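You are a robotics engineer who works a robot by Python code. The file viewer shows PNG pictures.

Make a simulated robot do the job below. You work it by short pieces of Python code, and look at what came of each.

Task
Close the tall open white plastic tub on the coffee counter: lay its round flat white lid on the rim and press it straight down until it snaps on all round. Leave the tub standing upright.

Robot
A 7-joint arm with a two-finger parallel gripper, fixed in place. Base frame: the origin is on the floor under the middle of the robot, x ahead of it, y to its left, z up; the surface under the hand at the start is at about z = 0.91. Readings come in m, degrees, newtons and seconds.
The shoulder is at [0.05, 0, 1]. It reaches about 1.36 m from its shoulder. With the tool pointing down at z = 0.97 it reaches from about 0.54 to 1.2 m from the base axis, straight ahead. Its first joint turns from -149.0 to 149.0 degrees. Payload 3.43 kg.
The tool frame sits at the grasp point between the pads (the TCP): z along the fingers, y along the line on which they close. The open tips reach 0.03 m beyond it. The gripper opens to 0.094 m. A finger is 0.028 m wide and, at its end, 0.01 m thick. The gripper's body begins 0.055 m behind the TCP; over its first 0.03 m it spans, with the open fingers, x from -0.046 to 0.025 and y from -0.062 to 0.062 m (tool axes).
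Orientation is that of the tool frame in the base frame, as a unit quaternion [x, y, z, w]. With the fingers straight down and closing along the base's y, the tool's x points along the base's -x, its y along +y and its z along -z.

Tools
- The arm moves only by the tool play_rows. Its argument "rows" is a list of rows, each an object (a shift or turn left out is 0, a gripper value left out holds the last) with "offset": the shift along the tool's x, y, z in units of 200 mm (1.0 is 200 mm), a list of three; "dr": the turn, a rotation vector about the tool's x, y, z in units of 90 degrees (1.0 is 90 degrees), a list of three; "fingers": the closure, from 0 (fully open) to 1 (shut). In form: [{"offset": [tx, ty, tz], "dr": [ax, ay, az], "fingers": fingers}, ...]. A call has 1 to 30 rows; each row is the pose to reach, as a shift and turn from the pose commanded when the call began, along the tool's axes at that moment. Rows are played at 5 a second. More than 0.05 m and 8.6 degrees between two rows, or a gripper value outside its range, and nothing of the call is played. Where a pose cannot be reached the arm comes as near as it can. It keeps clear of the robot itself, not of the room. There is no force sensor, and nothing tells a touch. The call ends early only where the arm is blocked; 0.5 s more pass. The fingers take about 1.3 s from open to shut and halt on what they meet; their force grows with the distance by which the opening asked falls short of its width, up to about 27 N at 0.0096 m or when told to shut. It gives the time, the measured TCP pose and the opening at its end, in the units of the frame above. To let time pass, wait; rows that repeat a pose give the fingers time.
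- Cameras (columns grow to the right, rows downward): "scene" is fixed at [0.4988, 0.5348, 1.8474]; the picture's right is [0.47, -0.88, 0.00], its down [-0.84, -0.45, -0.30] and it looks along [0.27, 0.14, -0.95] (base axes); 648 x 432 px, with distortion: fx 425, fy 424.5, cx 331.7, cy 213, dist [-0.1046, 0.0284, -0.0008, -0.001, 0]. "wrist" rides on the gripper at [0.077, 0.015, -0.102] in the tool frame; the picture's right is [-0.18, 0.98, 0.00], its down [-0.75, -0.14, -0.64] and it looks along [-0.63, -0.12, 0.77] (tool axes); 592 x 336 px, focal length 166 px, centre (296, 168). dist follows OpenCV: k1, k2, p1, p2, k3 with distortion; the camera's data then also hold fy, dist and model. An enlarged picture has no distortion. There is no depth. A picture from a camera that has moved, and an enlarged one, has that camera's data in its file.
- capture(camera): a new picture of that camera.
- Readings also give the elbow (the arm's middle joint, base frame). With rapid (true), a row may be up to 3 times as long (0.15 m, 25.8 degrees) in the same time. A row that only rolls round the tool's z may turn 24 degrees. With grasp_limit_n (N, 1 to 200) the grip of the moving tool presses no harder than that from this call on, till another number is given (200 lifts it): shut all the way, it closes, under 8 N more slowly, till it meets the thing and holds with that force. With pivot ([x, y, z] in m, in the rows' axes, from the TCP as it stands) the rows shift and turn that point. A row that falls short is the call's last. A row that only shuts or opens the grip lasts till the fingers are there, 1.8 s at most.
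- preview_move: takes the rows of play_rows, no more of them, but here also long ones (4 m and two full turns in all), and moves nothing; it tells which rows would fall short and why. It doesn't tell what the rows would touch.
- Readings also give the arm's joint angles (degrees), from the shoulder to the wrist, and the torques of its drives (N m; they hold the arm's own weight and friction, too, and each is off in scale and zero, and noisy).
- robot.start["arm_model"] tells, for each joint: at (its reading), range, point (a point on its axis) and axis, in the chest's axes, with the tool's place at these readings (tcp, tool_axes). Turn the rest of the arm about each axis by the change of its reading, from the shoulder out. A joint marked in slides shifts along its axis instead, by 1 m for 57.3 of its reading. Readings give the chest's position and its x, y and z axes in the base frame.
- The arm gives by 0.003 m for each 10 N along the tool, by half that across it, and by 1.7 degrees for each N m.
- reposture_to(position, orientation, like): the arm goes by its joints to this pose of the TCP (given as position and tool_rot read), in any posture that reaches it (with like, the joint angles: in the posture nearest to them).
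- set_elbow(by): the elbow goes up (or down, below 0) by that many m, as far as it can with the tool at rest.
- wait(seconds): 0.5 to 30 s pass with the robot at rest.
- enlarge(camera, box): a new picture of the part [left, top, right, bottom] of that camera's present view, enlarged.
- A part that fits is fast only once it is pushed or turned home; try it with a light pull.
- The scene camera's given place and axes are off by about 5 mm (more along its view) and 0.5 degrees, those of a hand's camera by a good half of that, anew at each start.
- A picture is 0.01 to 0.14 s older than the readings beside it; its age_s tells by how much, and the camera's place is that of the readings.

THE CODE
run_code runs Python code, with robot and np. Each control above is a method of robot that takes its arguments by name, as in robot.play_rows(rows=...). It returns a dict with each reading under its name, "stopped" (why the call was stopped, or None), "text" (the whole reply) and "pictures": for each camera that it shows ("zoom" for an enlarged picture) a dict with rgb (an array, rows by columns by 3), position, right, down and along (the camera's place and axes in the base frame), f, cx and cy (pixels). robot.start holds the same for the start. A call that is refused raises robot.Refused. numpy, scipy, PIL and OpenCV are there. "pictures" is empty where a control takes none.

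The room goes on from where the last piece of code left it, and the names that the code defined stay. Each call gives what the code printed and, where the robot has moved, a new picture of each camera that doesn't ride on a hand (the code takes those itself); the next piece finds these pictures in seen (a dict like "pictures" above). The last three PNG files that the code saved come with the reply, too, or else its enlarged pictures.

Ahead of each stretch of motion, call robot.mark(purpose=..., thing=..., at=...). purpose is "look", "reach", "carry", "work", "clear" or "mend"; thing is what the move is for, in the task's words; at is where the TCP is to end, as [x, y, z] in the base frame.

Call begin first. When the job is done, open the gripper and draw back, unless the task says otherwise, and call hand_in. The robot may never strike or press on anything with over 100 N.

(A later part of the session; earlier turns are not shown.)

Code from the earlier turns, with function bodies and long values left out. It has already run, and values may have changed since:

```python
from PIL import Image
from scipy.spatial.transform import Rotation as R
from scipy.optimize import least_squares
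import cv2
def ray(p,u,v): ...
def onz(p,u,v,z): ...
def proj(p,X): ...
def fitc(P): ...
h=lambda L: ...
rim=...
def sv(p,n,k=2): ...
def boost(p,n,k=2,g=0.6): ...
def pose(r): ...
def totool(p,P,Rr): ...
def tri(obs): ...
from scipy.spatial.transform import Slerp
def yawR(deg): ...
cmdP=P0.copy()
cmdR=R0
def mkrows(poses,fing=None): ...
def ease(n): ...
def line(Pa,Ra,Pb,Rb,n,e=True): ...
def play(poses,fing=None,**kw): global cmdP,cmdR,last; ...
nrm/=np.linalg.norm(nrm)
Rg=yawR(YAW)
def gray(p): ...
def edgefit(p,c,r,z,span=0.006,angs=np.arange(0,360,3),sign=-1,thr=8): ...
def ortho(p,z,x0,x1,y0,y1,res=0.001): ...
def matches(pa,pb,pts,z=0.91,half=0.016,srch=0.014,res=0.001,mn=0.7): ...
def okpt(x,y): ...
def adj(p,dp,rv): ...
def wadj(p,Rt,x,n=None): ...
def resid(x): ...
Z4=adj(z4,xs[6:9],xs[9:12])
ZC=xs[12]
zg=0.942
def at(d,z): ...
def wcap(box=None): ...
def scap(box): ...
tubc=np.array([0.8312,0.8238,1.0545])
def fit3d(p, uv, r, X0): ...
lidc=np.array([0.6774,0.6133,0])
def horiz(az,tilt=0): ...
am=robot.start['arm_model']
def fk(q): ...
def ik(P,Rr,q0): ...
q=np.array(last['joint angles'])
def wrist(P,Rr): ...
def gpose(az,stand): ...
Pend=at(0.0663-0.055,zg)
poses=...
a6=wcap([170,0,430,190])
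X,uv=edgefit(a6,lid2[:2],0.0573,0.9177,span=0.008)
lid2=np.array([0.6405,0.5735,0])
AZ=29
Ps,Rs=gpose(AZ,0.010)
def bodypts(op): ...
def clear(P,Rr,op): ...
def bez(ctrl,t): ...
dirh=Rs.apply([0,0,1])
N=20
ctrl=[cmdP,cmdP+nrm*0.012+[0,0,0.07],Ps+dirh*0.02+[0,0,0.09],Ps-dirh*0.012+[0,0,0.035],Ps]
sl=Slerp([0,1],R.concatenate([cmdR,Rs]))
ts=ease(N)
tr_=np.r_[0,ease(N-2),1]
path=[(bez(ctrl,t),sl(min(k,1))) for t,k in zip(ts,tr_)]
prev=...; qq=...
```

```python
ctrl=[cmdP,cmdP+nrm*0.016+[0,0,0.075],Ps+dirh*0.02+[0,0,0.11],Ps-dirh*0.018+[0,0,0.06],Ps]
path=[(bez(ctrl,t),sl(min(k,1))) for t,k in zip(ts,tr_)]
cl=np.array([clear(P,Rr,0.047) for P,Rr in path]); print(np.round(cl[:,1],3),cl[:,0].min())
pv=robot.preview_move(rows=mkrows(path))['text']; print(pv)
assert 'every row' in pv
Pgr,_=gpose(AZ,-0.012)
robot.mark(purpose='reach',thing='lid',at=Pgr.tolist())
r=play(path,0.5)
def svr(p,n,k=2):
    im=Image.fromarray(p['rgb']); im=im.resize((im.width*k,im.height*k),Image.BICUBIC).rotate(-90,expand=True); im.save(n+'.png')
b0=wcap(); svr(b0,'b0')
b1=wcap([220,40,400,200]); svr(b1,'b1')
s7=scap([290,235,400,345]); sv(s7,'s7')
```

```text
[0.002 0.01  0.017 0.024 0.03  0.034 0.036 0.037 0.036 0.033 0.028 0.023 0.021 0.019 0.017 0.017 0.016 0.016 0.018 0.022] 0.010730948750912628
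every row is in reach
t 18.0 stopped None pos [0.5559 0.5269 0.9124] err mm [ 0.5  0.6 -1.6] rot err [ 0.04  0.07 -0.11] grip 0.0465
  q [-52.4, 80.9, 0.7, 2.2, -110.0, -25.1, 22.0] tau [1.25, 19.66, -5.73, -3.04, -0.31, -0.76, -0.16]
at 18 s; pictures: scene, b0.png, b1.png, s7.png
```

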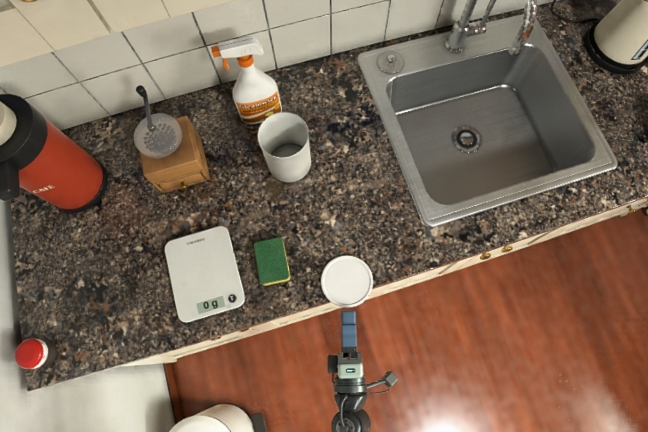

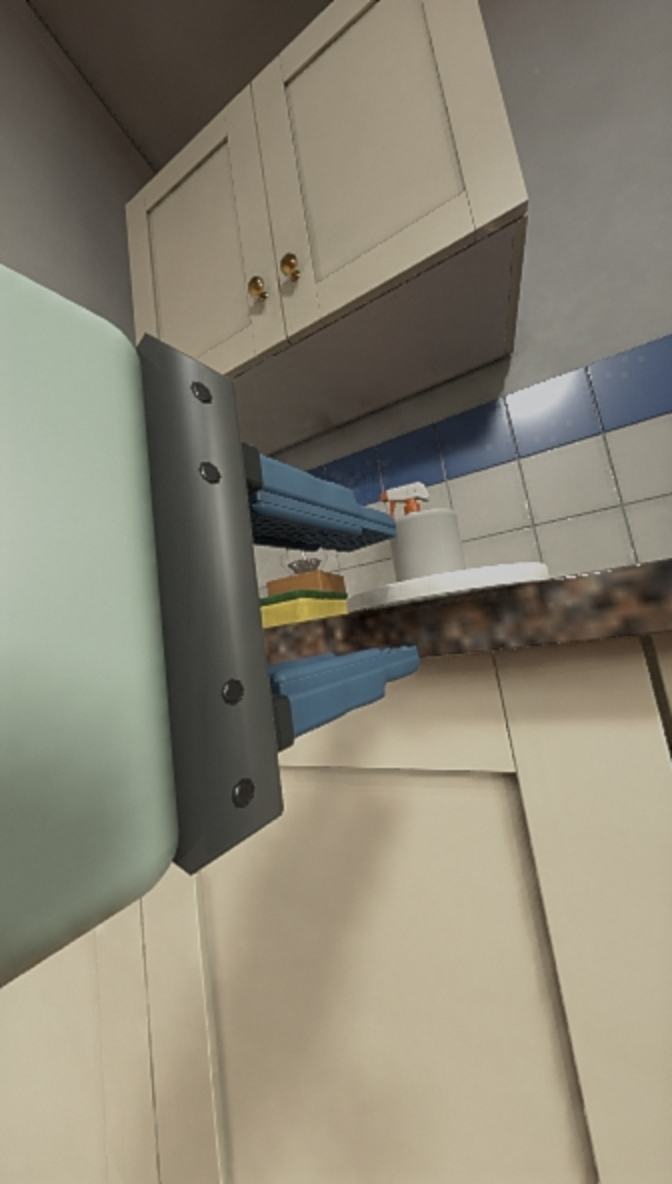

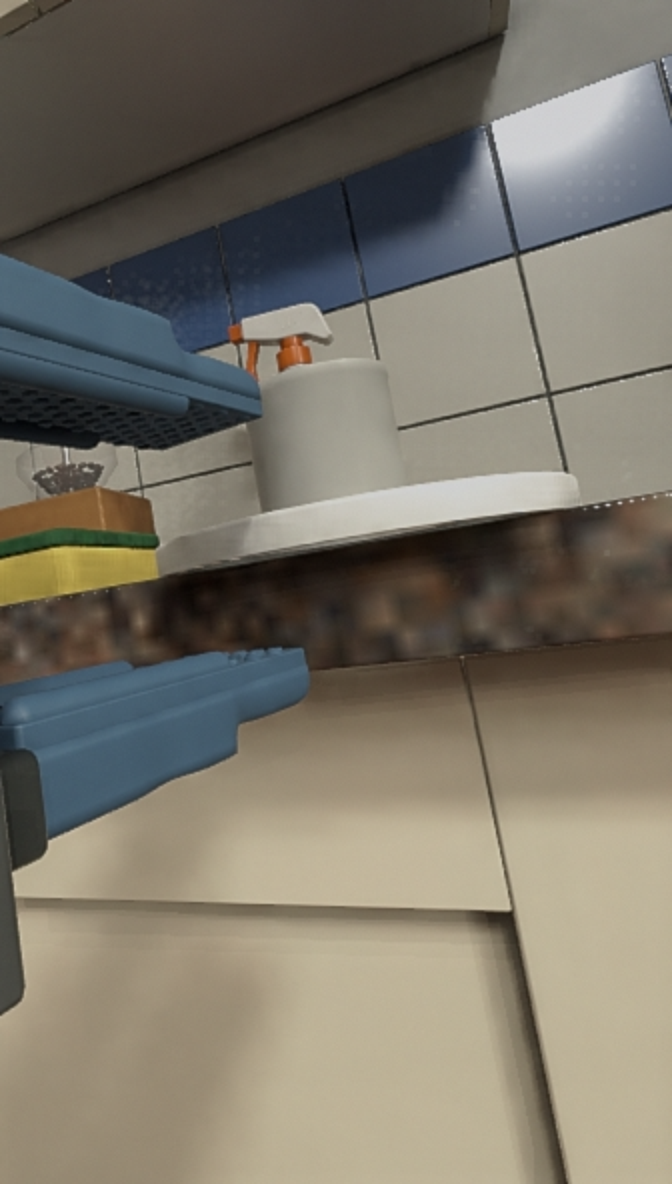

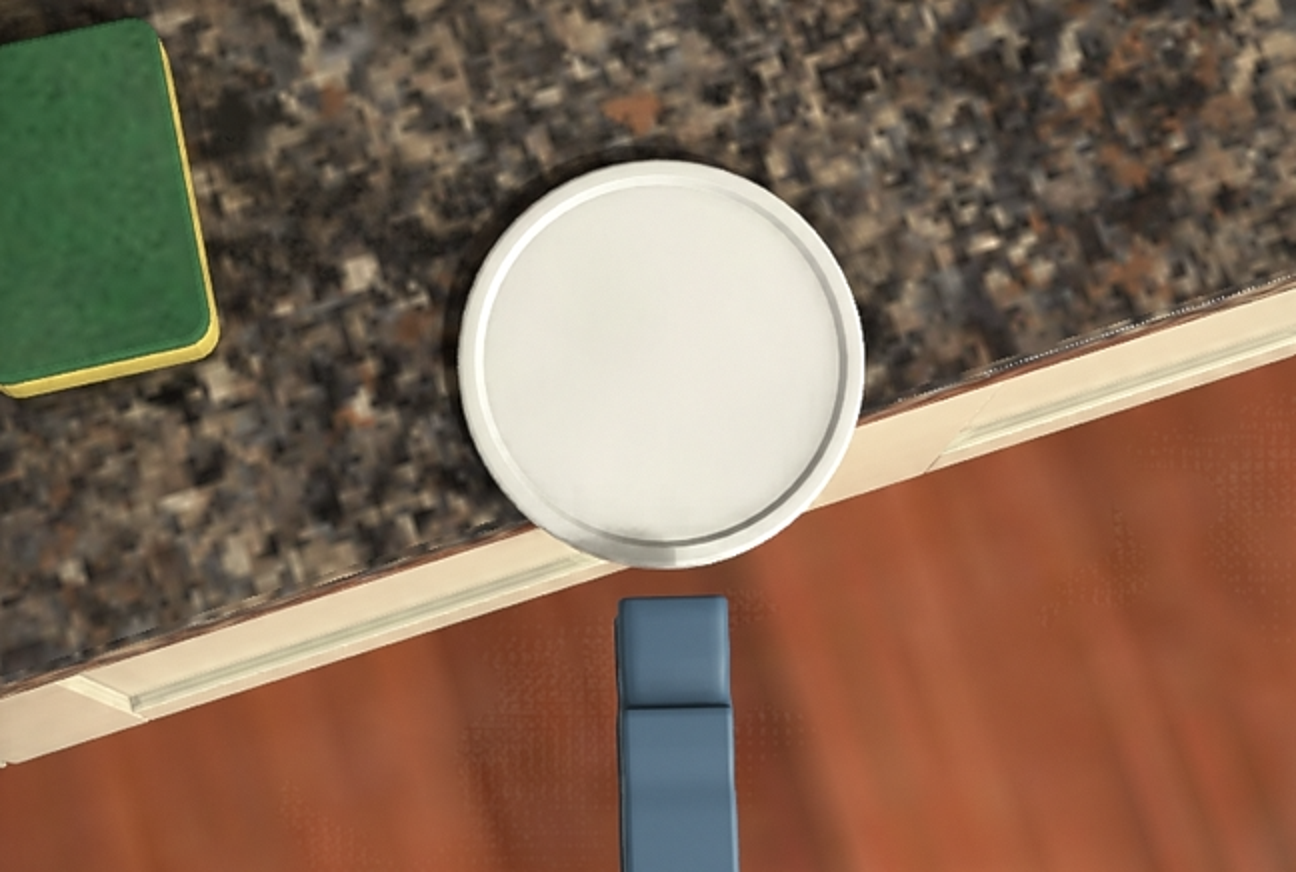

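```python
b2=wcap([265,50,325,175]); svr(b2,'b2',3)
def unrot(p,x,y,k=2):  # displayed (rotated cw) pixel -> picture pixel
    H=p['rgb'].shape[0]; return ((y+0.5)/k-0.5, H-1-((x+0.5)/k-0.5))
def onplane(p,uv,nn,d):
    r_=ray(p,*uv); t=(d-p['position']@nn)/(r_@nn); return p['position']+t*r_
def oncyl(p,uv,c,rad):
    d=ray(p,*uv); o=p['position'][:2]-c[:2]; a=d[:2]@d[:2]; b=o@d[:2]; cc=o@o-rad**2; t=(-b-np.sqrt(max(b*b-a*cc,0)))/a; return p['position']+t*d
for xy in ((500,473),(500,511),(400,487),(400,527),(300,506),(300,547)): print(xy,oncyl(b1,unrot(b1,*xy),lid2,0.0573))
for xy in ((670,495),(100,589)): print('counter',onplane(b1,unrot(b1,*xy),nrm,0.828))
for xy in ((513,352),(525,215)): print('cab wall',onplane(b0,unrot(b0,*xy),nrm,1.44))
zc_=onplane(b0,unrot(b0,513,352),nrm,1.44)[2]
for xy in ((525,215),(240,378)):
    X=onz(b0,*unrot(b0,*xy),zc_); print('cab front',X,X@nrm)
X,uv=edgefit(s7,lid2[:2],0.0573,0.9177,span=0.004); print(fitc(X))
for uv_ in h([(620,597),(728,597)]): X=onz(s7,*uv_,0.913+0.023+0.009); print('tip',X,pose(last)[1].inv().apply(X-pose(last)[0]))
print('tub rim',[oncyl(b1,unrot(b1,*xy),tubc,0.0531) for xy in ((340,358),(300,363))])
```

```text
(500, 473) [0.6366 0.5163 0.9209]
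(500, 511) [0.6345 0.5165 0.9128]
(400, 487) [0.6148 0.5223 0.9206]
(400, 527) [0.6134 0.523  0.9123]
(300, 506) [0.5983 0.5348 0.9204]
(300, 547) [0.5972 0.5359 0.9116]
counter [0.669  0.5042 0.9111]
counter [0.5715 0.5992 0.9113]
cab wall [1.1816 0.8592 1.4521]
cab wall [1.2383 0.8039 1.7498]
cab front [0.9825 0.665  1.4521] 1.1620446527649126
cab front [0.6169 1.0421 1.4521] 1.176847274539121
(array([0.6404, 0.5712]), np.float64(0.05712753259498137), np.float64(0.00046267193748938755))
tip [0.5751 0.551  0.945 ] [-0.0119 -0.0326  0.0285]
tip [0.5885 0.5255 0.945 ] [ 0.0169 -0.0326  0.0279]
tub rim [array([0.8172, 0.7726, 1.0542]), array([0.7945, 0.7855, 1.056 ])]
at 18 s; pictures: b2.png
```

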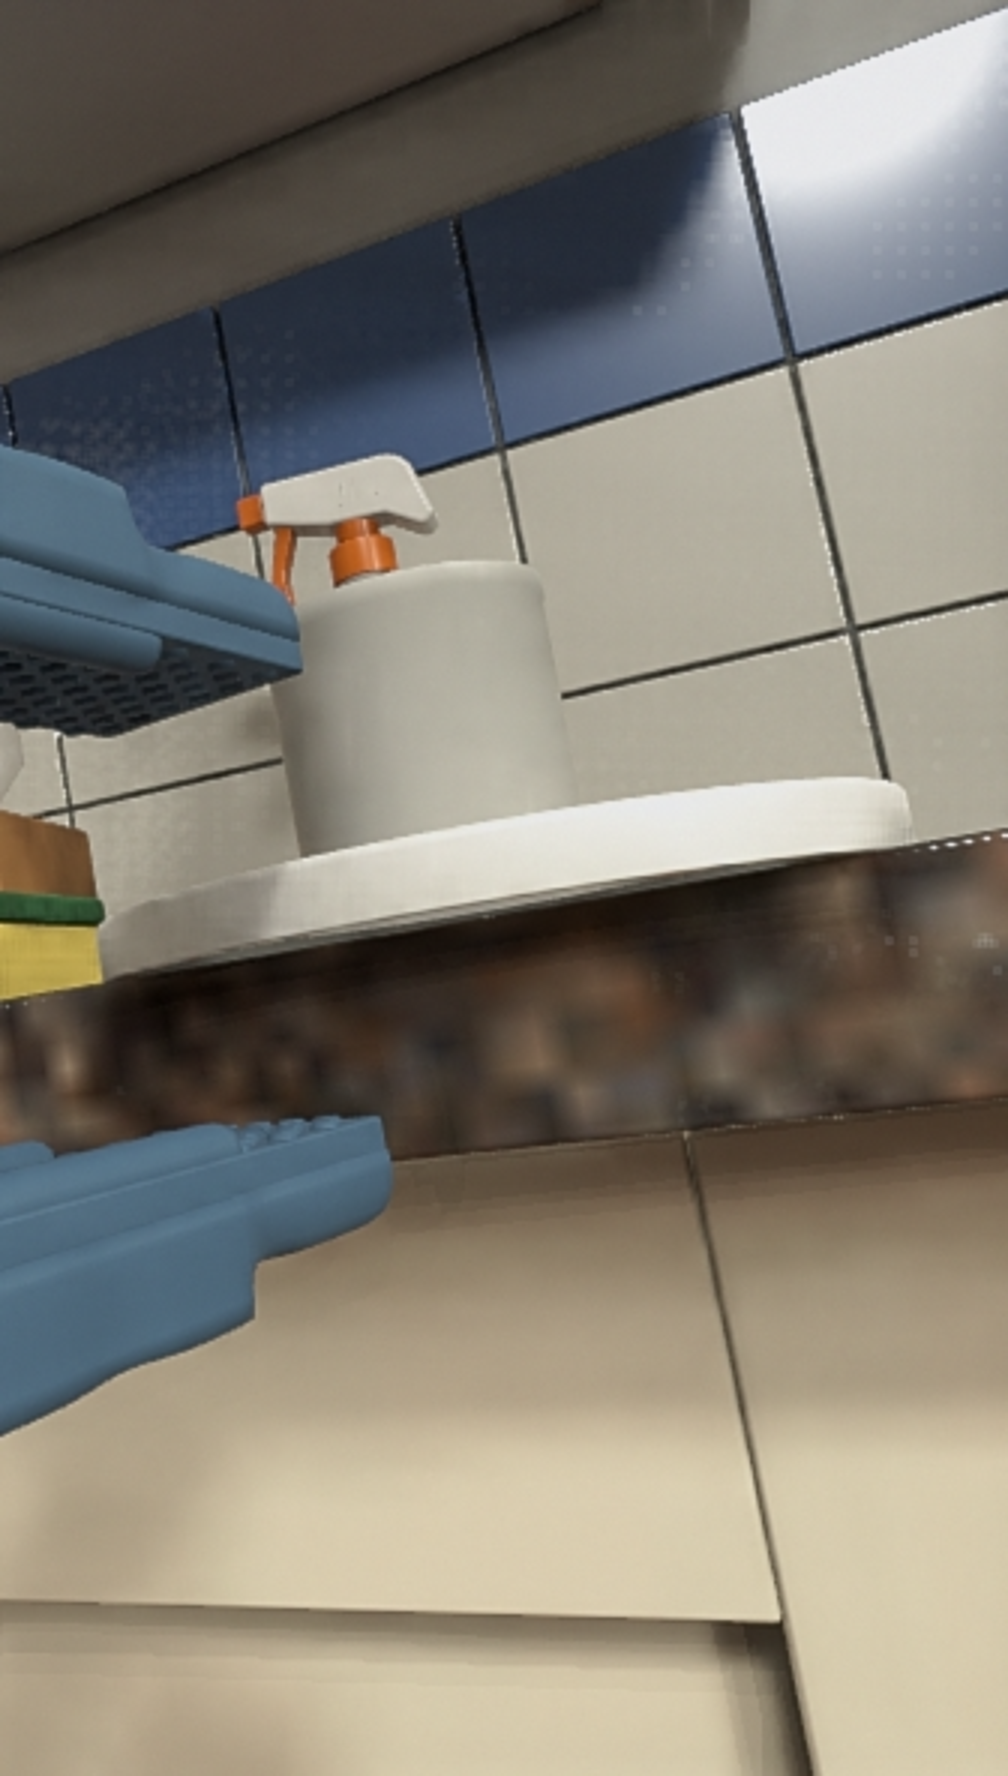

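```python
Pgr=cmdP+dirh*0.021; Pgr[2]=0.9172
robot.mark(purpose='reach',thing='lid',at=Pgr.tolist())
p0=cmdP.copy()
poses=[(p0+(Pgr-p0)*k,Rs) for k in (0.3,0.7,0.93,1.0)]+[(Pgr,Rs)]
r=play(poses,[0.52,0.58,0.66,0.72,1.0])
b3=wcap([240,30,340,190]); svr(b3,'b3')
s8=scap([300,235,390,325]); sv(s8,'s8')
```

```text
t 19.7 stopped None pos [0.5734 0.5385 0.9167] err mm [-0.4  2.  -0.5] rot err [ 0.04  0.07 -0.11] grip 0.0083
  q [-51.7, 81.6, 1.2, 2.7, -109.0, -24.2, 20.8] tau [1.98, 20.06, -5.47, -3.02, -0.68, -0.71, -0.36]
at 20 s; pictures: scene, b3.png, s8.png
```

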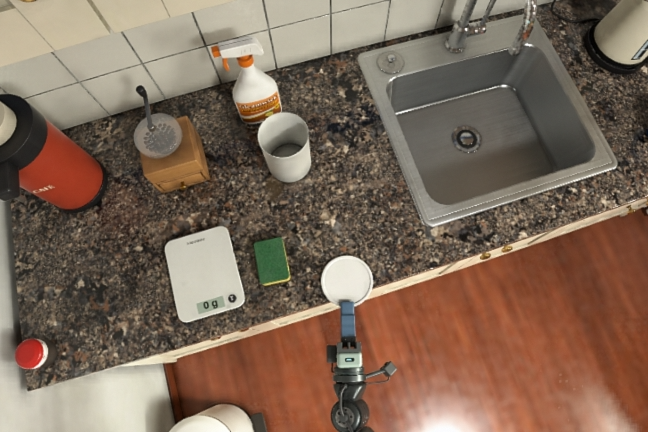

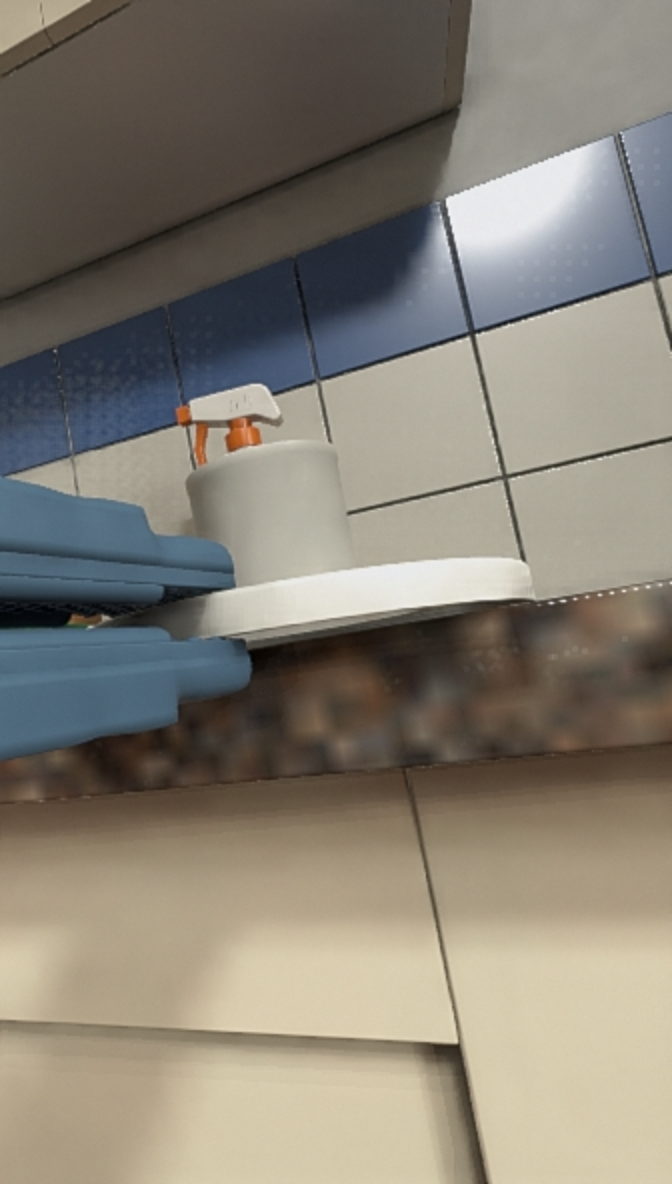

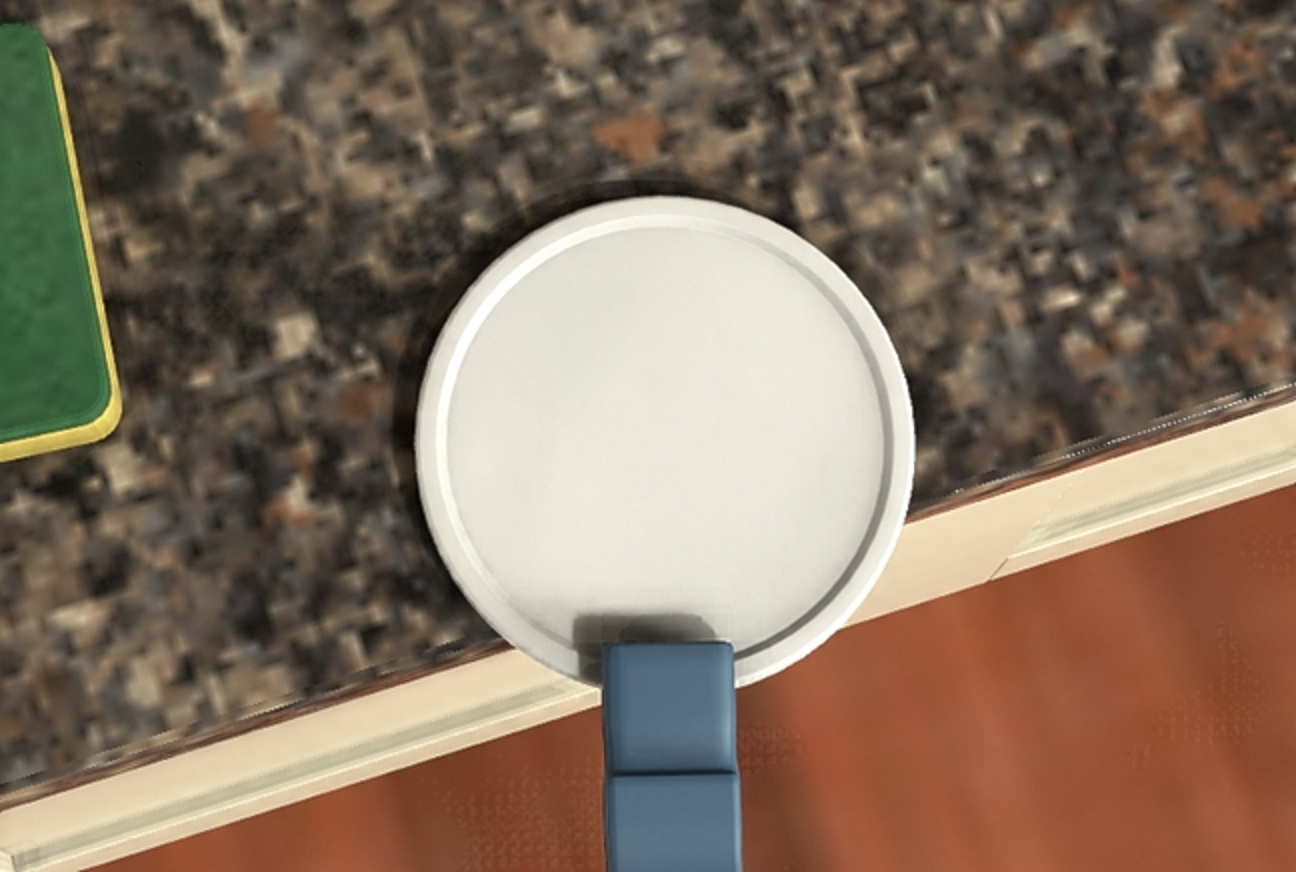

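```python
Pgrip=pose(last)
robot.mark(purpose='carry',thing='lid',at=[0.764,0.787,1.078])
p0=cmdP.copy()
poses=[(p0+[0,0,0.006],Rs),(p0+[0,0,0.02]+nrm*0.002,Rs),(p0+[0,0,0.038]+nrm*0.008,Rs),(p0+[0,0,0.052]+nrm*0.016,Rs)]
r=play(poses)
b4=wcap([240,30,340,190]); svr(b4,'b4')
s9=scap([300,225,390,315]); sv(s9,'s9')
```

```text
t 21.0 stopped None pos [0.5853 0.548  0.9676] err mm [ 0.4  0.  -1.6] rot err [ 0.04  0.07 -0.11] grip 0.0083
  q [-51.4, 86.9, 1.5, 3.0, -97.2, -22.7, 7.9] tau [1.18, 20.26, -2.19, -1.45, -0.56, -0.37, -0.27]
at 21 s; pictures: scene, b4.png, s9.png
```

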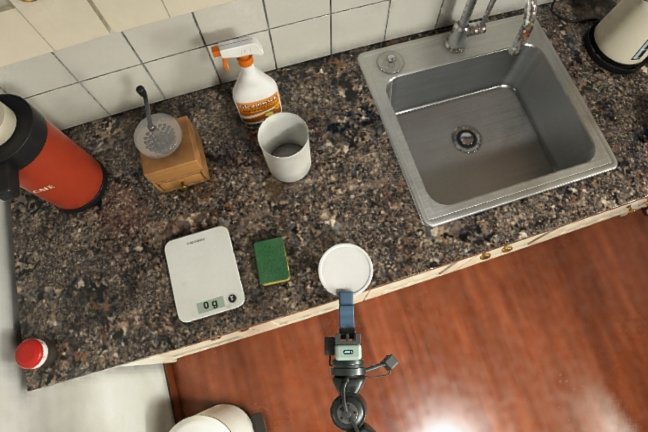

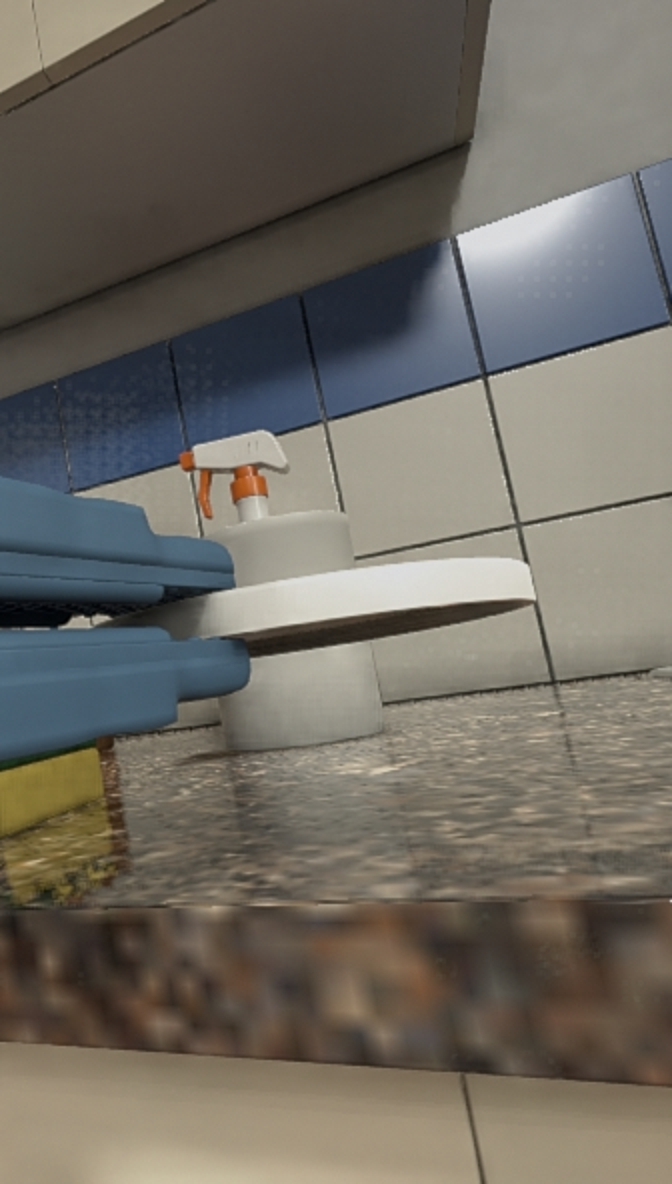

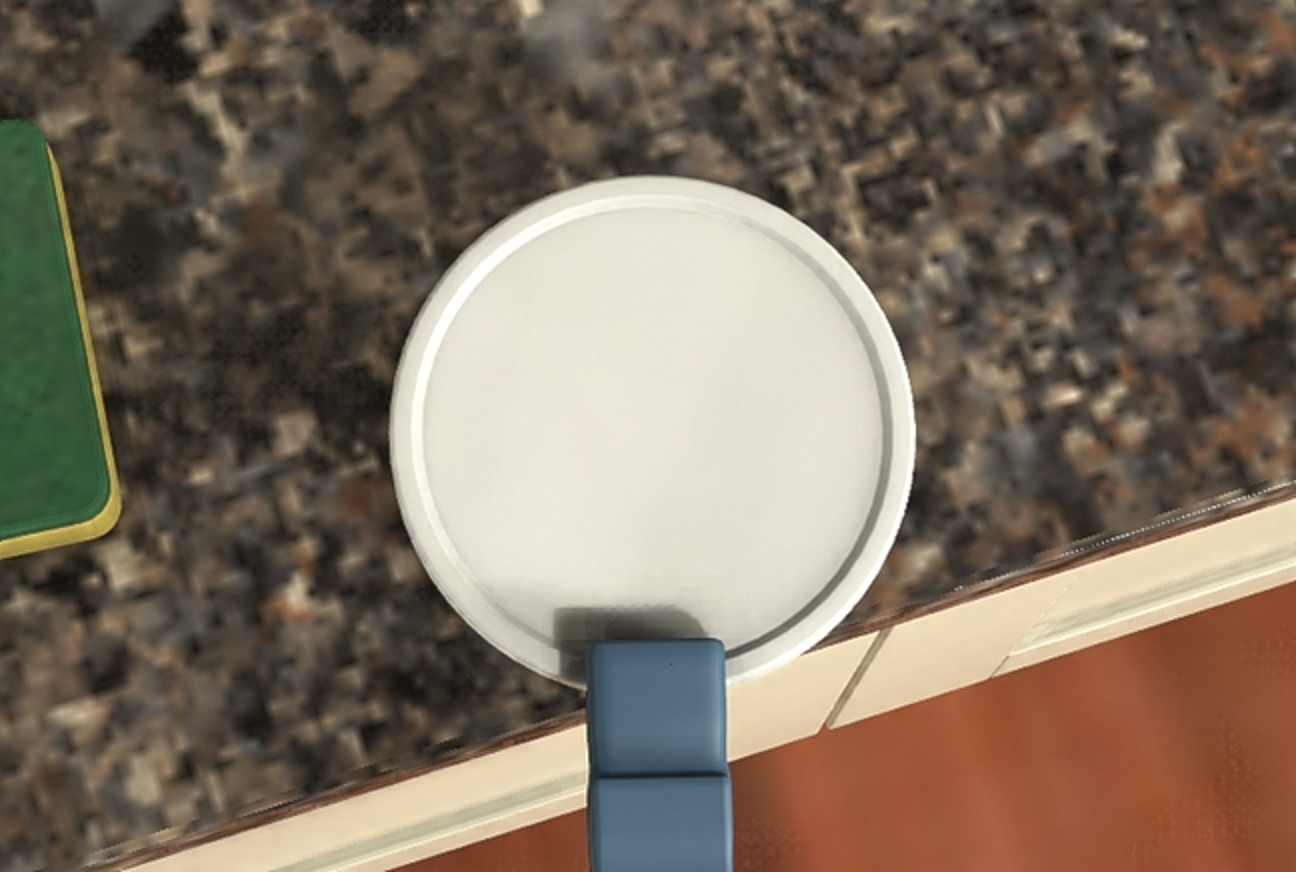

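```python
Lt=np.array([-0.001,0.0,0.0758])   # lid mid-centre in tool frame
TILT=8
Rp=horiz(AZ,TILT)
def tcp_for(lidmid,Rr): return np.array(lidmid)-Rr.apply(Lt)
# final: far skirt bottom 4 mm under rim level
zmid_final=tubc[2]-0.004+0.056*np.sin(np.radians(TILT))+0.00435
Phov=tcp_for([tubc[0],tubc[1],zmid_final+0.016],Rp); print(zmid_final,Phov)
N=12
ctrl=[cmdP,cmdP+[0.02,0.02,0.11],Phov+[-0.07,-0.08,0.035],Phov+[-0.005,-0.005,0.018],Phov]
sl=Slerp([0,1],R.concatenate([cmdR,Rp]))
path=[(bez(ctrl,t),sl(min(t,1))) for t in ease(N)]
prev=cmdP; qq=np.array(last['joint angles'])
for P,Rr in path:
    c=P+Rr.apply(Lt); far=P+Rr.apply(Lt+[0,0.0044,0.057]); qq=ik(P,Rr,qq)
    print(np.round(P,3),'dist',round(np.linalg.norm((c-tubc)[:2]),3),'far above rim',round(far[2]-tubc[2],3),round(np.linalg.norm(P-prev),3),np.round(qq)); prev=P
pv=robot.preview_move(rows=mkrows(path))['text']; print(pv)
assert 'every row' in pv
robot.mark(purpose='carry',thing='lid',at=(Phov-[0,0,0.016]).tolist())
r=play(path)
c1=wcap([255,35,355,175]); svr(c1,'c1')
s10=scap([245,100,325,190]); sv(s10,'s10')
```

```text
1.0626436936537638 [0.766  0.7865 1.0892]
[0.59  0.554 0.991] dist 0.291 far above rim -0.069 0.023 [-51.  89.   2.   3. -91. -22.   1.]
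[0.6   0.567 1.017] dist 0.275 far above rim -0.045 0.03 [-51.  92.   3.   3. -83. -23.  -7.]
[0.616 0.588 1.043] dist 0.249 far above rim -0.02 0.037 [-51.  94.   3.   4. -75. -23. -15.]
[0.636 0.617 1.066] dist 0.213 far above rim 0.002 0.043 [-52.  96.   4.   5. -69. -24. -21.]
[0.661 0.65  1.085] dist 0.171 far above rim 0.018 0.046 [-52.  98.   6.   6. -65. -25. -26.]
[0.687 0.686 1.097] dist 0.128 far above rim 0.029 0.045 [-52.  98.   7.   8. -62. -26. -29.]
[0.712 0.719 1.103] dist 0.087 far above rim 0.033 0.041 [-52.  99.   8.   9. -60. -27. -30.]
[0.733 0.746 1.104] dist 0.052 far above rim 0.032 0.034 [-52.  99.   9.  10. -59. -27. -32.]
[0.748 0.766 1.102] dist 0.027 far above rim 0.028 0.026 [-52.  98.  10.  11. -58. -27. -32.]
[0.759 0.778 1.097] dist 0.011 far above rim 0.022 0.017 [-52.  98.  10.  11. -57. -27. -33.]
[0.764 0.784 1.093] dist 0.003 far above rim 0.016 0.009 [-52.  98.  10.  12. -57. -27. -33.]
[0.766 0.787 1.089] dist 0.0 far above rim 0.012 0.005 [-52.  98.  10.  12. -56. -28. -34.]
every row is in reach
t 23.8 stopped None pos [0.7662 0.7862 1.0892] err mm [ 0.2 -0.3  0. ] rot err [ 0.02  0.36 -0.04] grip 0.0083
  q [-51.8, 97.6, 10.4, 11.8, -55.8, -27.8, -34.0] tau [1.62, 31.0, 4.19, 4.38, -0.54, 0.42, -0.16]
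at 24 s; pictures: scene, c1.png, s10.png
```

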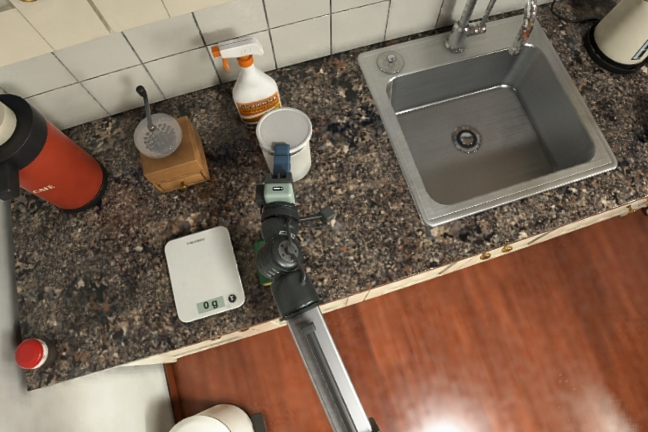

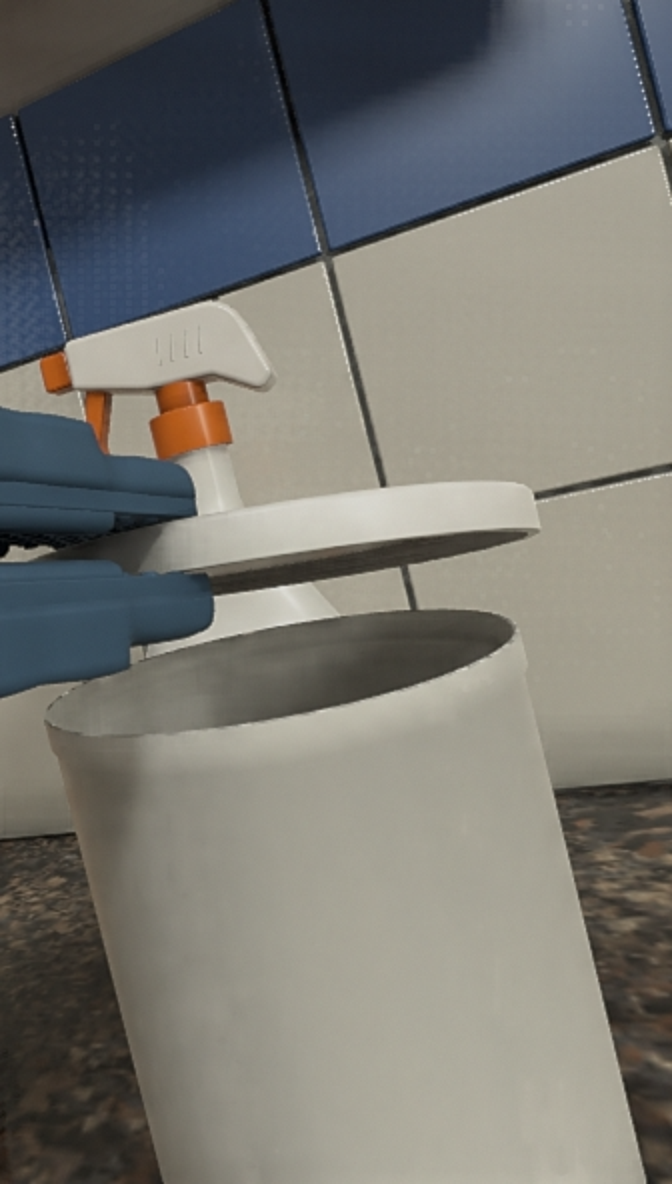

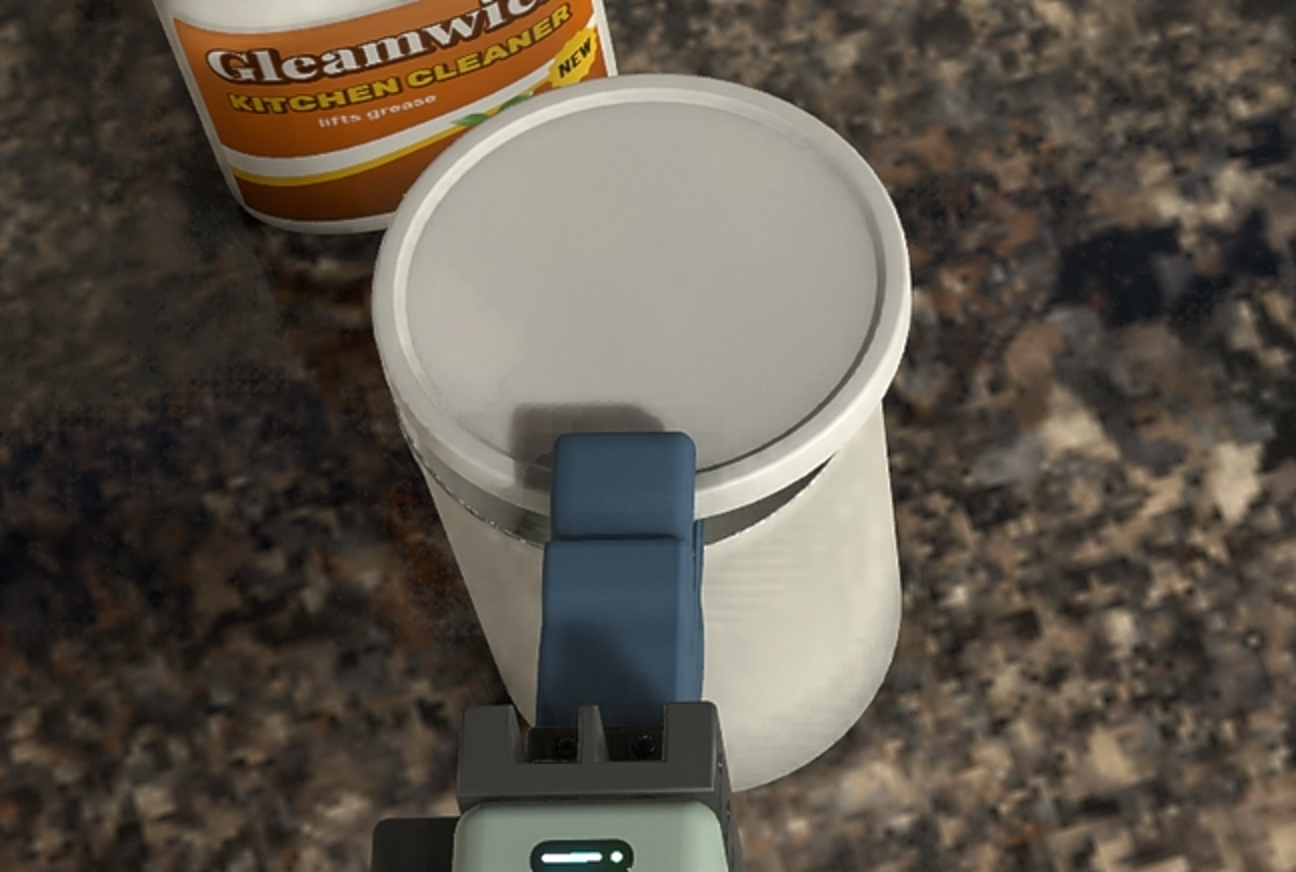

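```python
c2=wcap([275,38,355,110]); svr(c2,'c2',3)
c3=wcap([280,105,360,170]); svr(c3,'c3',3)
def circ(c,r,n=(0,0,1),N=360):
    n=np.array(n,float); n/=np.linalg.norm(n); a=np.cross([0,1,0],n); a/=np.linalg.norm(a); b=np.cross(n,a)
    t=np.linspace(0,2*np.pi,N,endpoint=False); return np.array(c)+r*(np.outer(np.cos(t),a)+np.outer(np.sin(t),b))
def overlay(p,curves,name,k=2,rot=False):
    im=cv2.resize(p['rgb'],None,fx=k,fy=k,interpolation=cv2.INTER_CUBIC).copy()
    for X,col in curves:
        for u,v in proj(p,X)[::2]: cv2.circle(im,(int(round((u+.5)*k-.5)),int(round((v+.5)*k-.5))),1,col,-1)
    im=Image.fromarray(im)
    if rot: im=im.rotate(-90,expand=True)
    im.save(name+'.png')
Pm,Rm=pose(last); up=Rm.apply([0,-1,0]); lc=Pm+Rm.apply(Lt)
overlay(c1,[(circ(tubc,0.0531),(255,0,0)),(circ(lc-up*0.00435,0.0573,up),(0,255,0)),(circ(lc+up*0.00435,0.0565,up),(0,0,255))],'o1',2,True)
```

```text
at 24 s; pictures: c2.png, c3.png, o1.png
```

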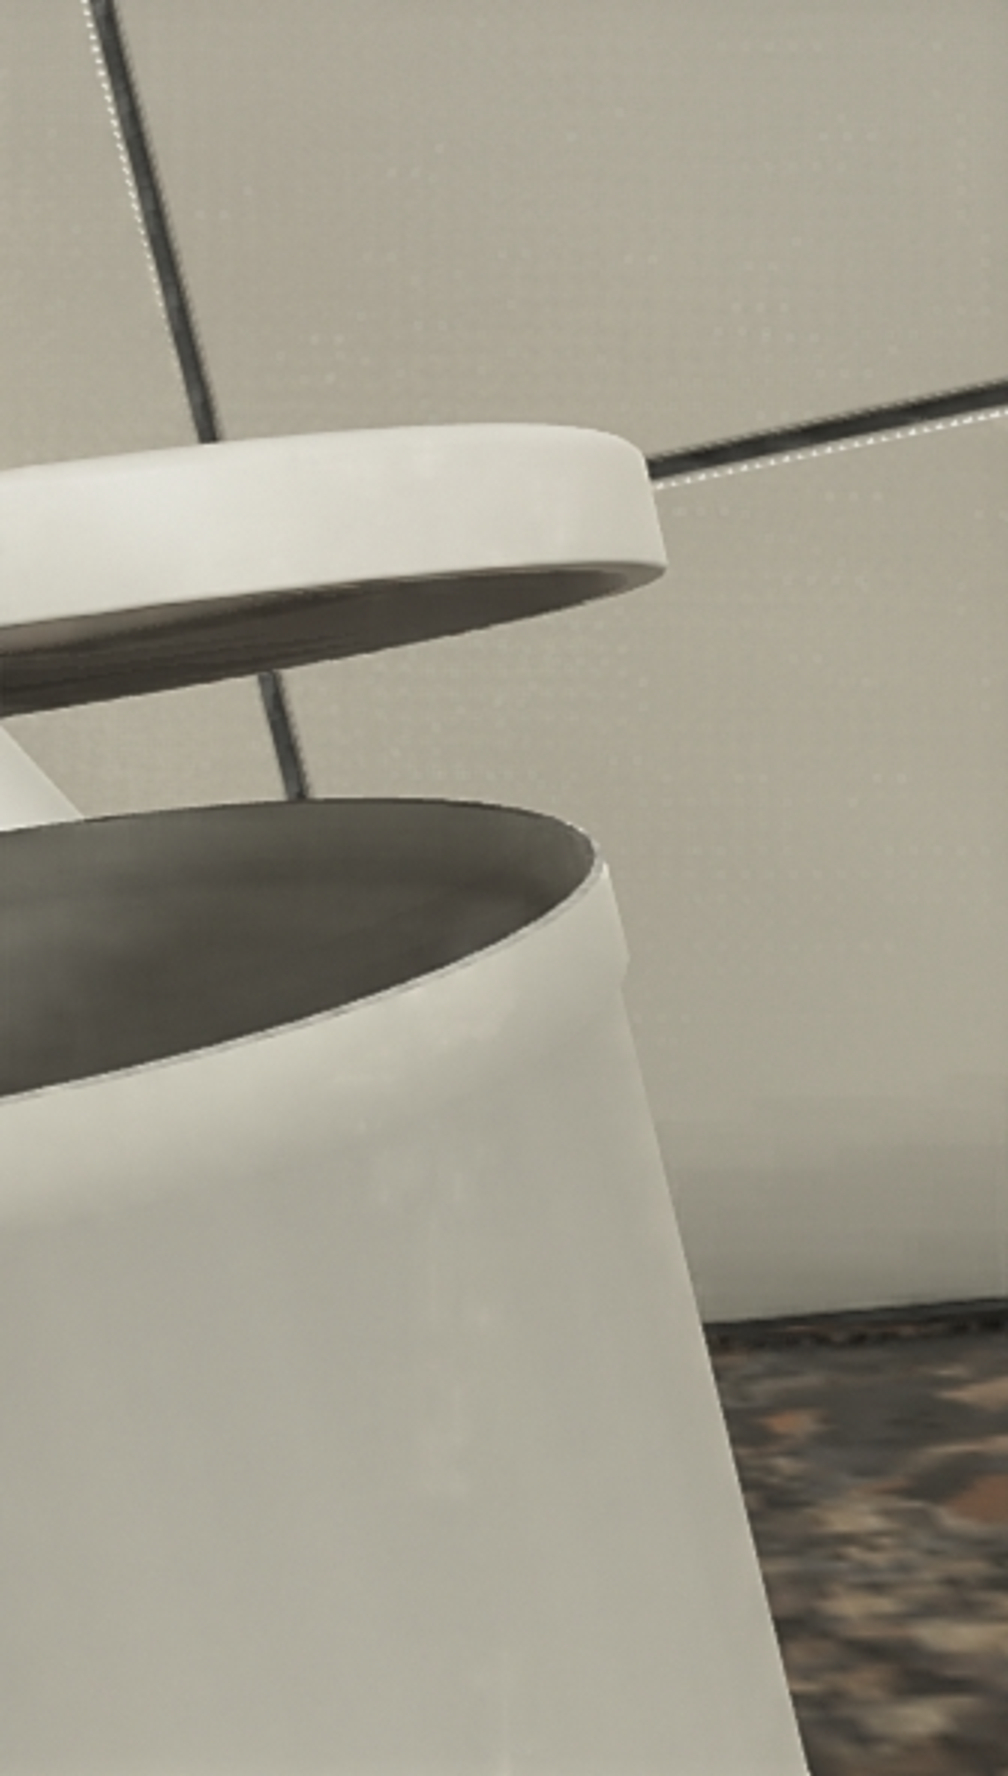

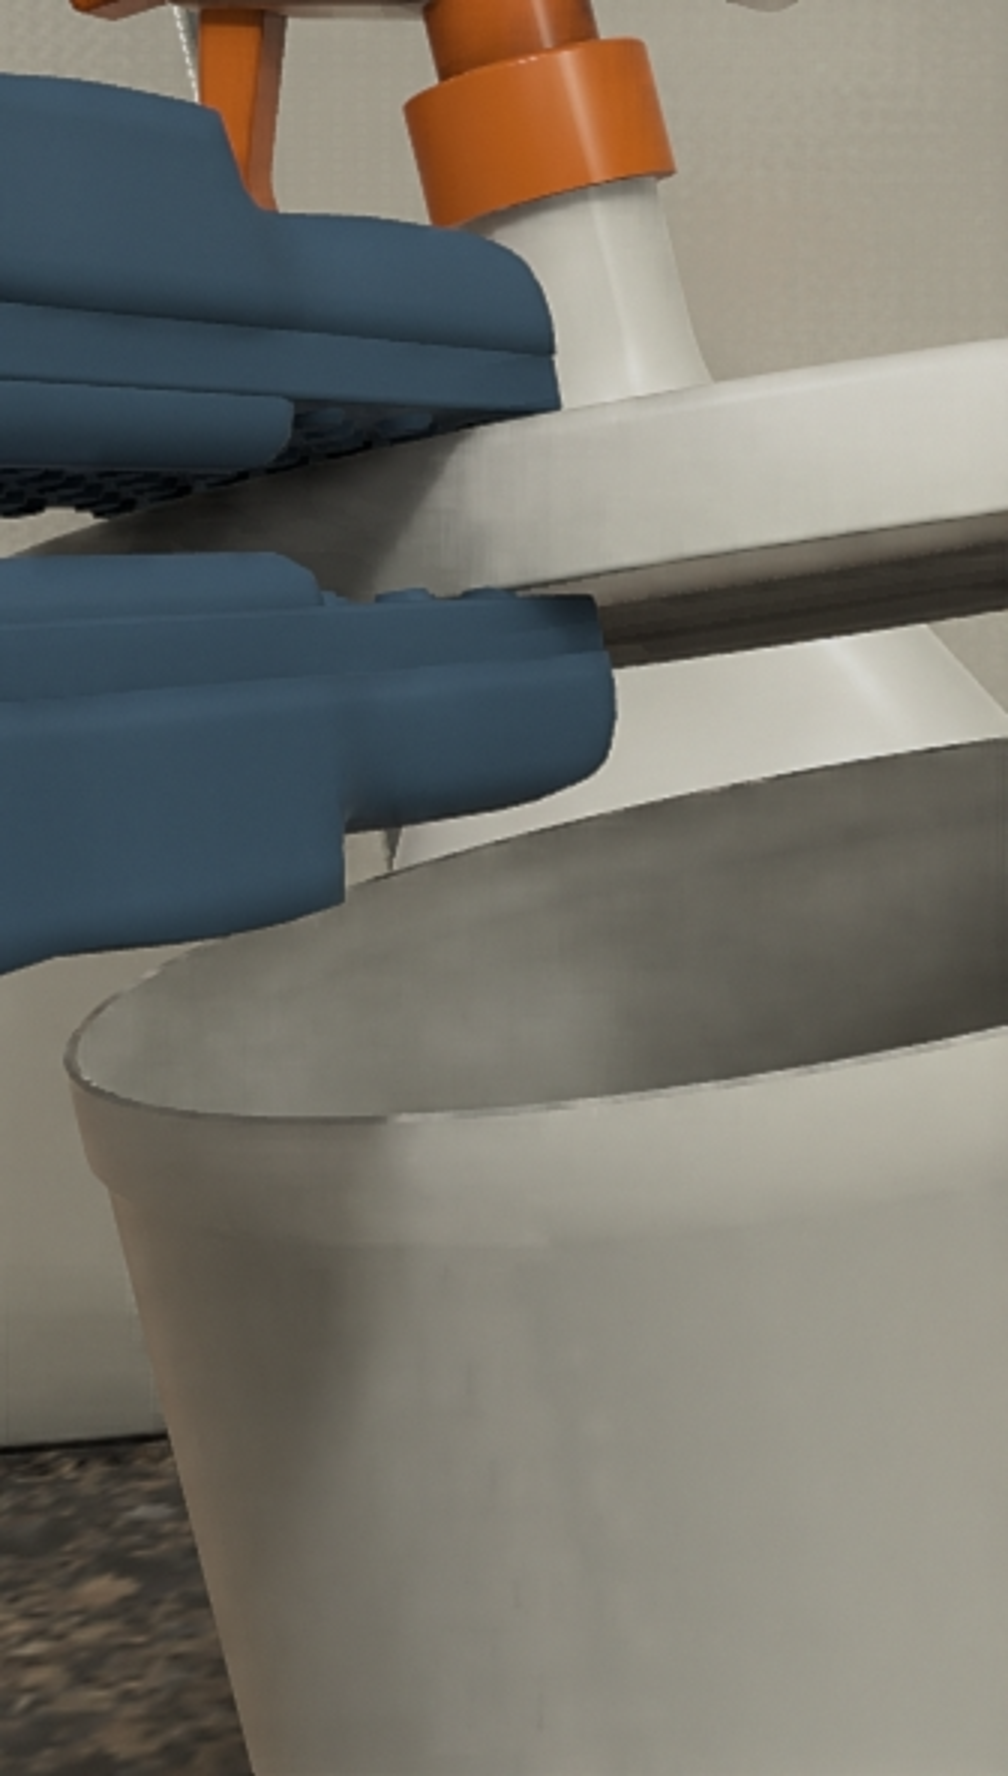

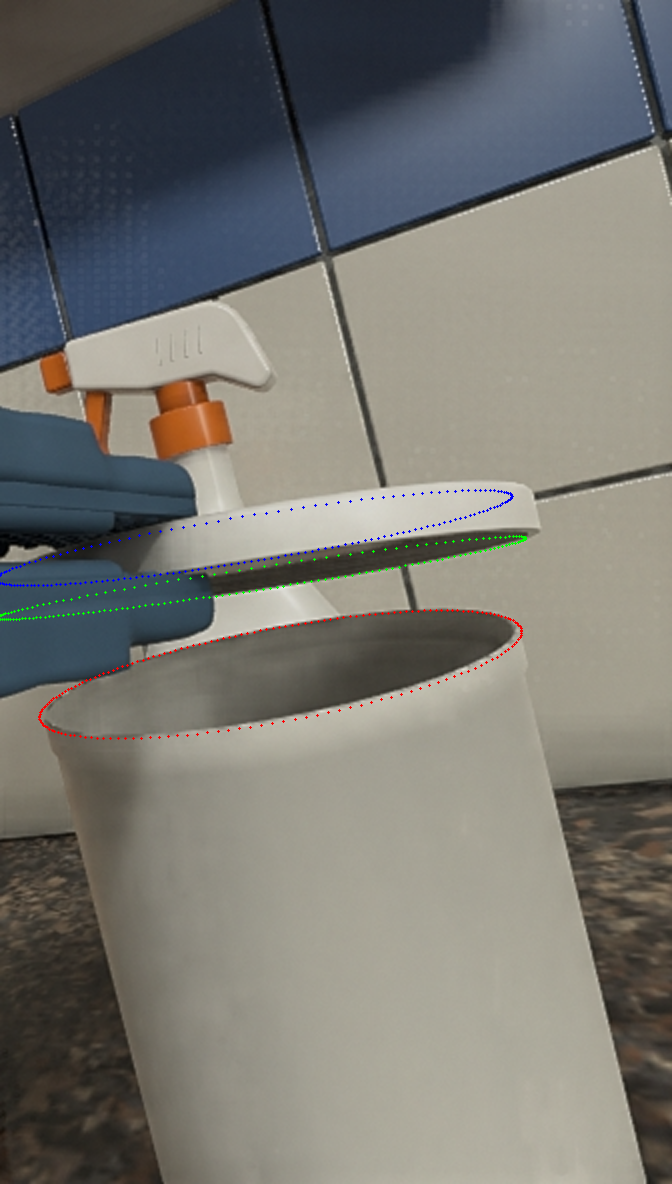

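```python
from scipy.spatial import cKDTree
def dcurve(p,X,uvs):
    C=proj(p,X); out=[]
    cen=C.mean(0)
    for q in uvs:
        a=C; b=np.roll(C,-1,0); ab=b-a; t=np.clip(((q-a)*ab).sum(1)/(ab*ab).sum(1),0,1); F=a+t[:,None]*ab
        d=np.linalg.norm(F-q,axis=1); i=d.argmin(); s_=np.sign(ab[i,0]*(q-F[i])[1]-ab[i,1]*(q-F[i])[0]); out.append(s_*d[i])
    return np.array(out)
u2=lambda L:np.array([unrot(c2,x,y,3) for x,y in L]); u3=lambda L:np.array([unrot(c3,x,y,3) for x,y in L])
rim2=u2([(80,820),(310,797),(450,801),(560,818),(605,857),(570,910),(450,968),(250,1036),(20,1098)])
rim3=u3([(980,739),(700,790),(450,857),(200,944),(110,995),(65,1055),(130,1104),(300,1122),(600,1103),(950,1040)])
lb2=u2([(10,624),(300,586),(550,563),(666,566),(600,598),(450,637),(200,684),(10,716)])
lb3=u3([(560,581),(980,515),(980,614),(650,663)])
lt2=u2([(10,470),(250,438),(480,423),(600,430)]); lt3=u3([(600,401),(980,343),(300,467),(30,543)])
# scene: recess floor circle and outer silhouette
sil=np.array(h([(650,73),(530,92),(430,165),(373,295),(780,103),(870,172),(910,270)]))
rec=np.array(h([(650,102),(409,290),(876,270),(500,140),(800,147),(830,395),(470,425)]))
sbot=np.array(h([(760,500),(860,425),(470,487)]))
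rimS=np.array(rim)
def lidmodel(c,tl_,r,dz): 
    n=np.array([tl_[0],tl_[1],1.0]); n/=np.linalg.norm(n); return circ(c+n*dz,r,n,240)
def f(x):
    c=x[:3]; tl_=x[3:5]; tc=x[5:8]; rt=x[8]; rl=x[9]; dw=x[10:16]; ds=x[16:19]
    A=adj(c2,dw[:3],dw[3:]); B=adj(c3,dw[:3],dw[3:]); S=adj(s10,ds,np.zeros(3)); S4=adj(Z4,ds,np.zeros(3))
    T=circ(tc,rt,N=240); Lb=lidmodel(c,tl_,rl,-0.00435); Lu=lidmodel(c,tl_,rl-0.0008,0.00435)
    r=[dcurve(A,T,rim2),dcurve(B,T,rim3),dcurve(A,Lb,lb2),dcurve(B,Lb,lb3),dcurve(A,Lu,lt2)/1.5,dcurve(B,Lu,lt3)/1.5,
       dcurve(S,lidmodel(c,tl_,rl-0.0002,0.0036),sil),dcurve(S,lidmodel(c,tl_,0.0499*rl/0.0573,0.0021),rec)/1.5,dcurve(S,Lb,sbot)/1.5,dcurve(S4,T,rimS)/0.7,
       dw[:3]/0.002,dw[3:]/0.005,ds/0.003,[(rl-0.0573)/0.0003]]
    return np.concatenate(r)
x0=np.r_[lc,up[0]/up[2],up[1]/up[2],tubc,0.0531,0.0573,np.zeros(9)]
so=least_squares(f,x0,loss='soft_l1',x_scale=0.001); x=so.x
C=np.linalg.inv(so.jac.T@so.jac)
print(np.round(so.fun,1))
print('lid',x[:3],'tilt',np.degrees(x[3:5]),'nominal',np.degrees(x0[3:5]),'tub',x[5:8],'rt',x[8],'rl',x[9]); print(x[10:])
J=np.zeros((3,len(x))); J[:,:3]=np.eye(3); J[:,5:8]=-np.eye(3)
right=Rs.apply([1,0,0]); Bm=np.array([dirh,right,[0,0,1]])
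print('lid-tub (fwd,right,up) mm',Bm@(x[:3]-x[5:8])*1e3,'sd',np.sqrt(np.diag(Bm@J@C@J.T@Bm.T))*1e3)
print('lid in tool',Rm.inv().apply(x[:3]-x[10:13]-Pm))
fitH=x.copy()
A=adj(c1,x[10:13],x[13:16]); S=adj(s10,x[16:19],np.zeros(3))
cv=[(circ(x[5:8],x[8]),(255,0,0)),(lidmodel(x[:3],x[3:5],x[9],-0.00435),(0,255,0)),(lidmodel(x[:3],x[3:5],x[9]-0.0008,0.00435),(0,0,255))]
overlay(A,cv,'o1',2,True); overlay(S,cv,'o2',2)
```

```text
[ 0.   0.6 -0.7 -0.5  0.   1.2 -0.7 -1.2  0.3  0.5  0.3 -0.9  0.2  0.1 -0.3 -0.   0.4  0.6 -0.9 -0.4 -0.4 -0.2 -0.1  0.5 -0.5 -0.1 -0.1  0.7  0.4
 -0.2  0.3  0.2 -0.3 -0.1  0.1 -0.5  0.4  0.1 -0.3 -0.2  2.1 -0.5 -0.5 -2.  -1.3  0.8  0.3 -0.6  0.4  2.  -0.1  0.  -0.6 -0.3 -1.   1.2 -1.   1.1
  0.5 -0.2 -0.1  0.5  0.2  0.7 -1.9  0.7  0.1 -3.5 -0.1 -0.2 -0.4  0.5  0.7 -0.1  0.2  0.4  0.7 -0.9]
lid [0.8328 0.8205 1.0779] tilt [8.0434 4.3694] nominal [7.4083 3.8831] tub [0.8332 0.8262 1.0532] rt 0.05346926059327911 rl 0.05703608001569118
[-0.0003 -0.0005 -0.0009  0.0023  0.0033 -0.0004  0.0006  0.0011  0.0022]
lid-tub (fwd,right,up) mm [-3.1006  4.7352 24.7018] sd [0.3589 0.2488 0.1762]
lid in tool [ 0.002  -0.0005  0.0761]
at 24 s; pictures: o1.png, o2.png
```

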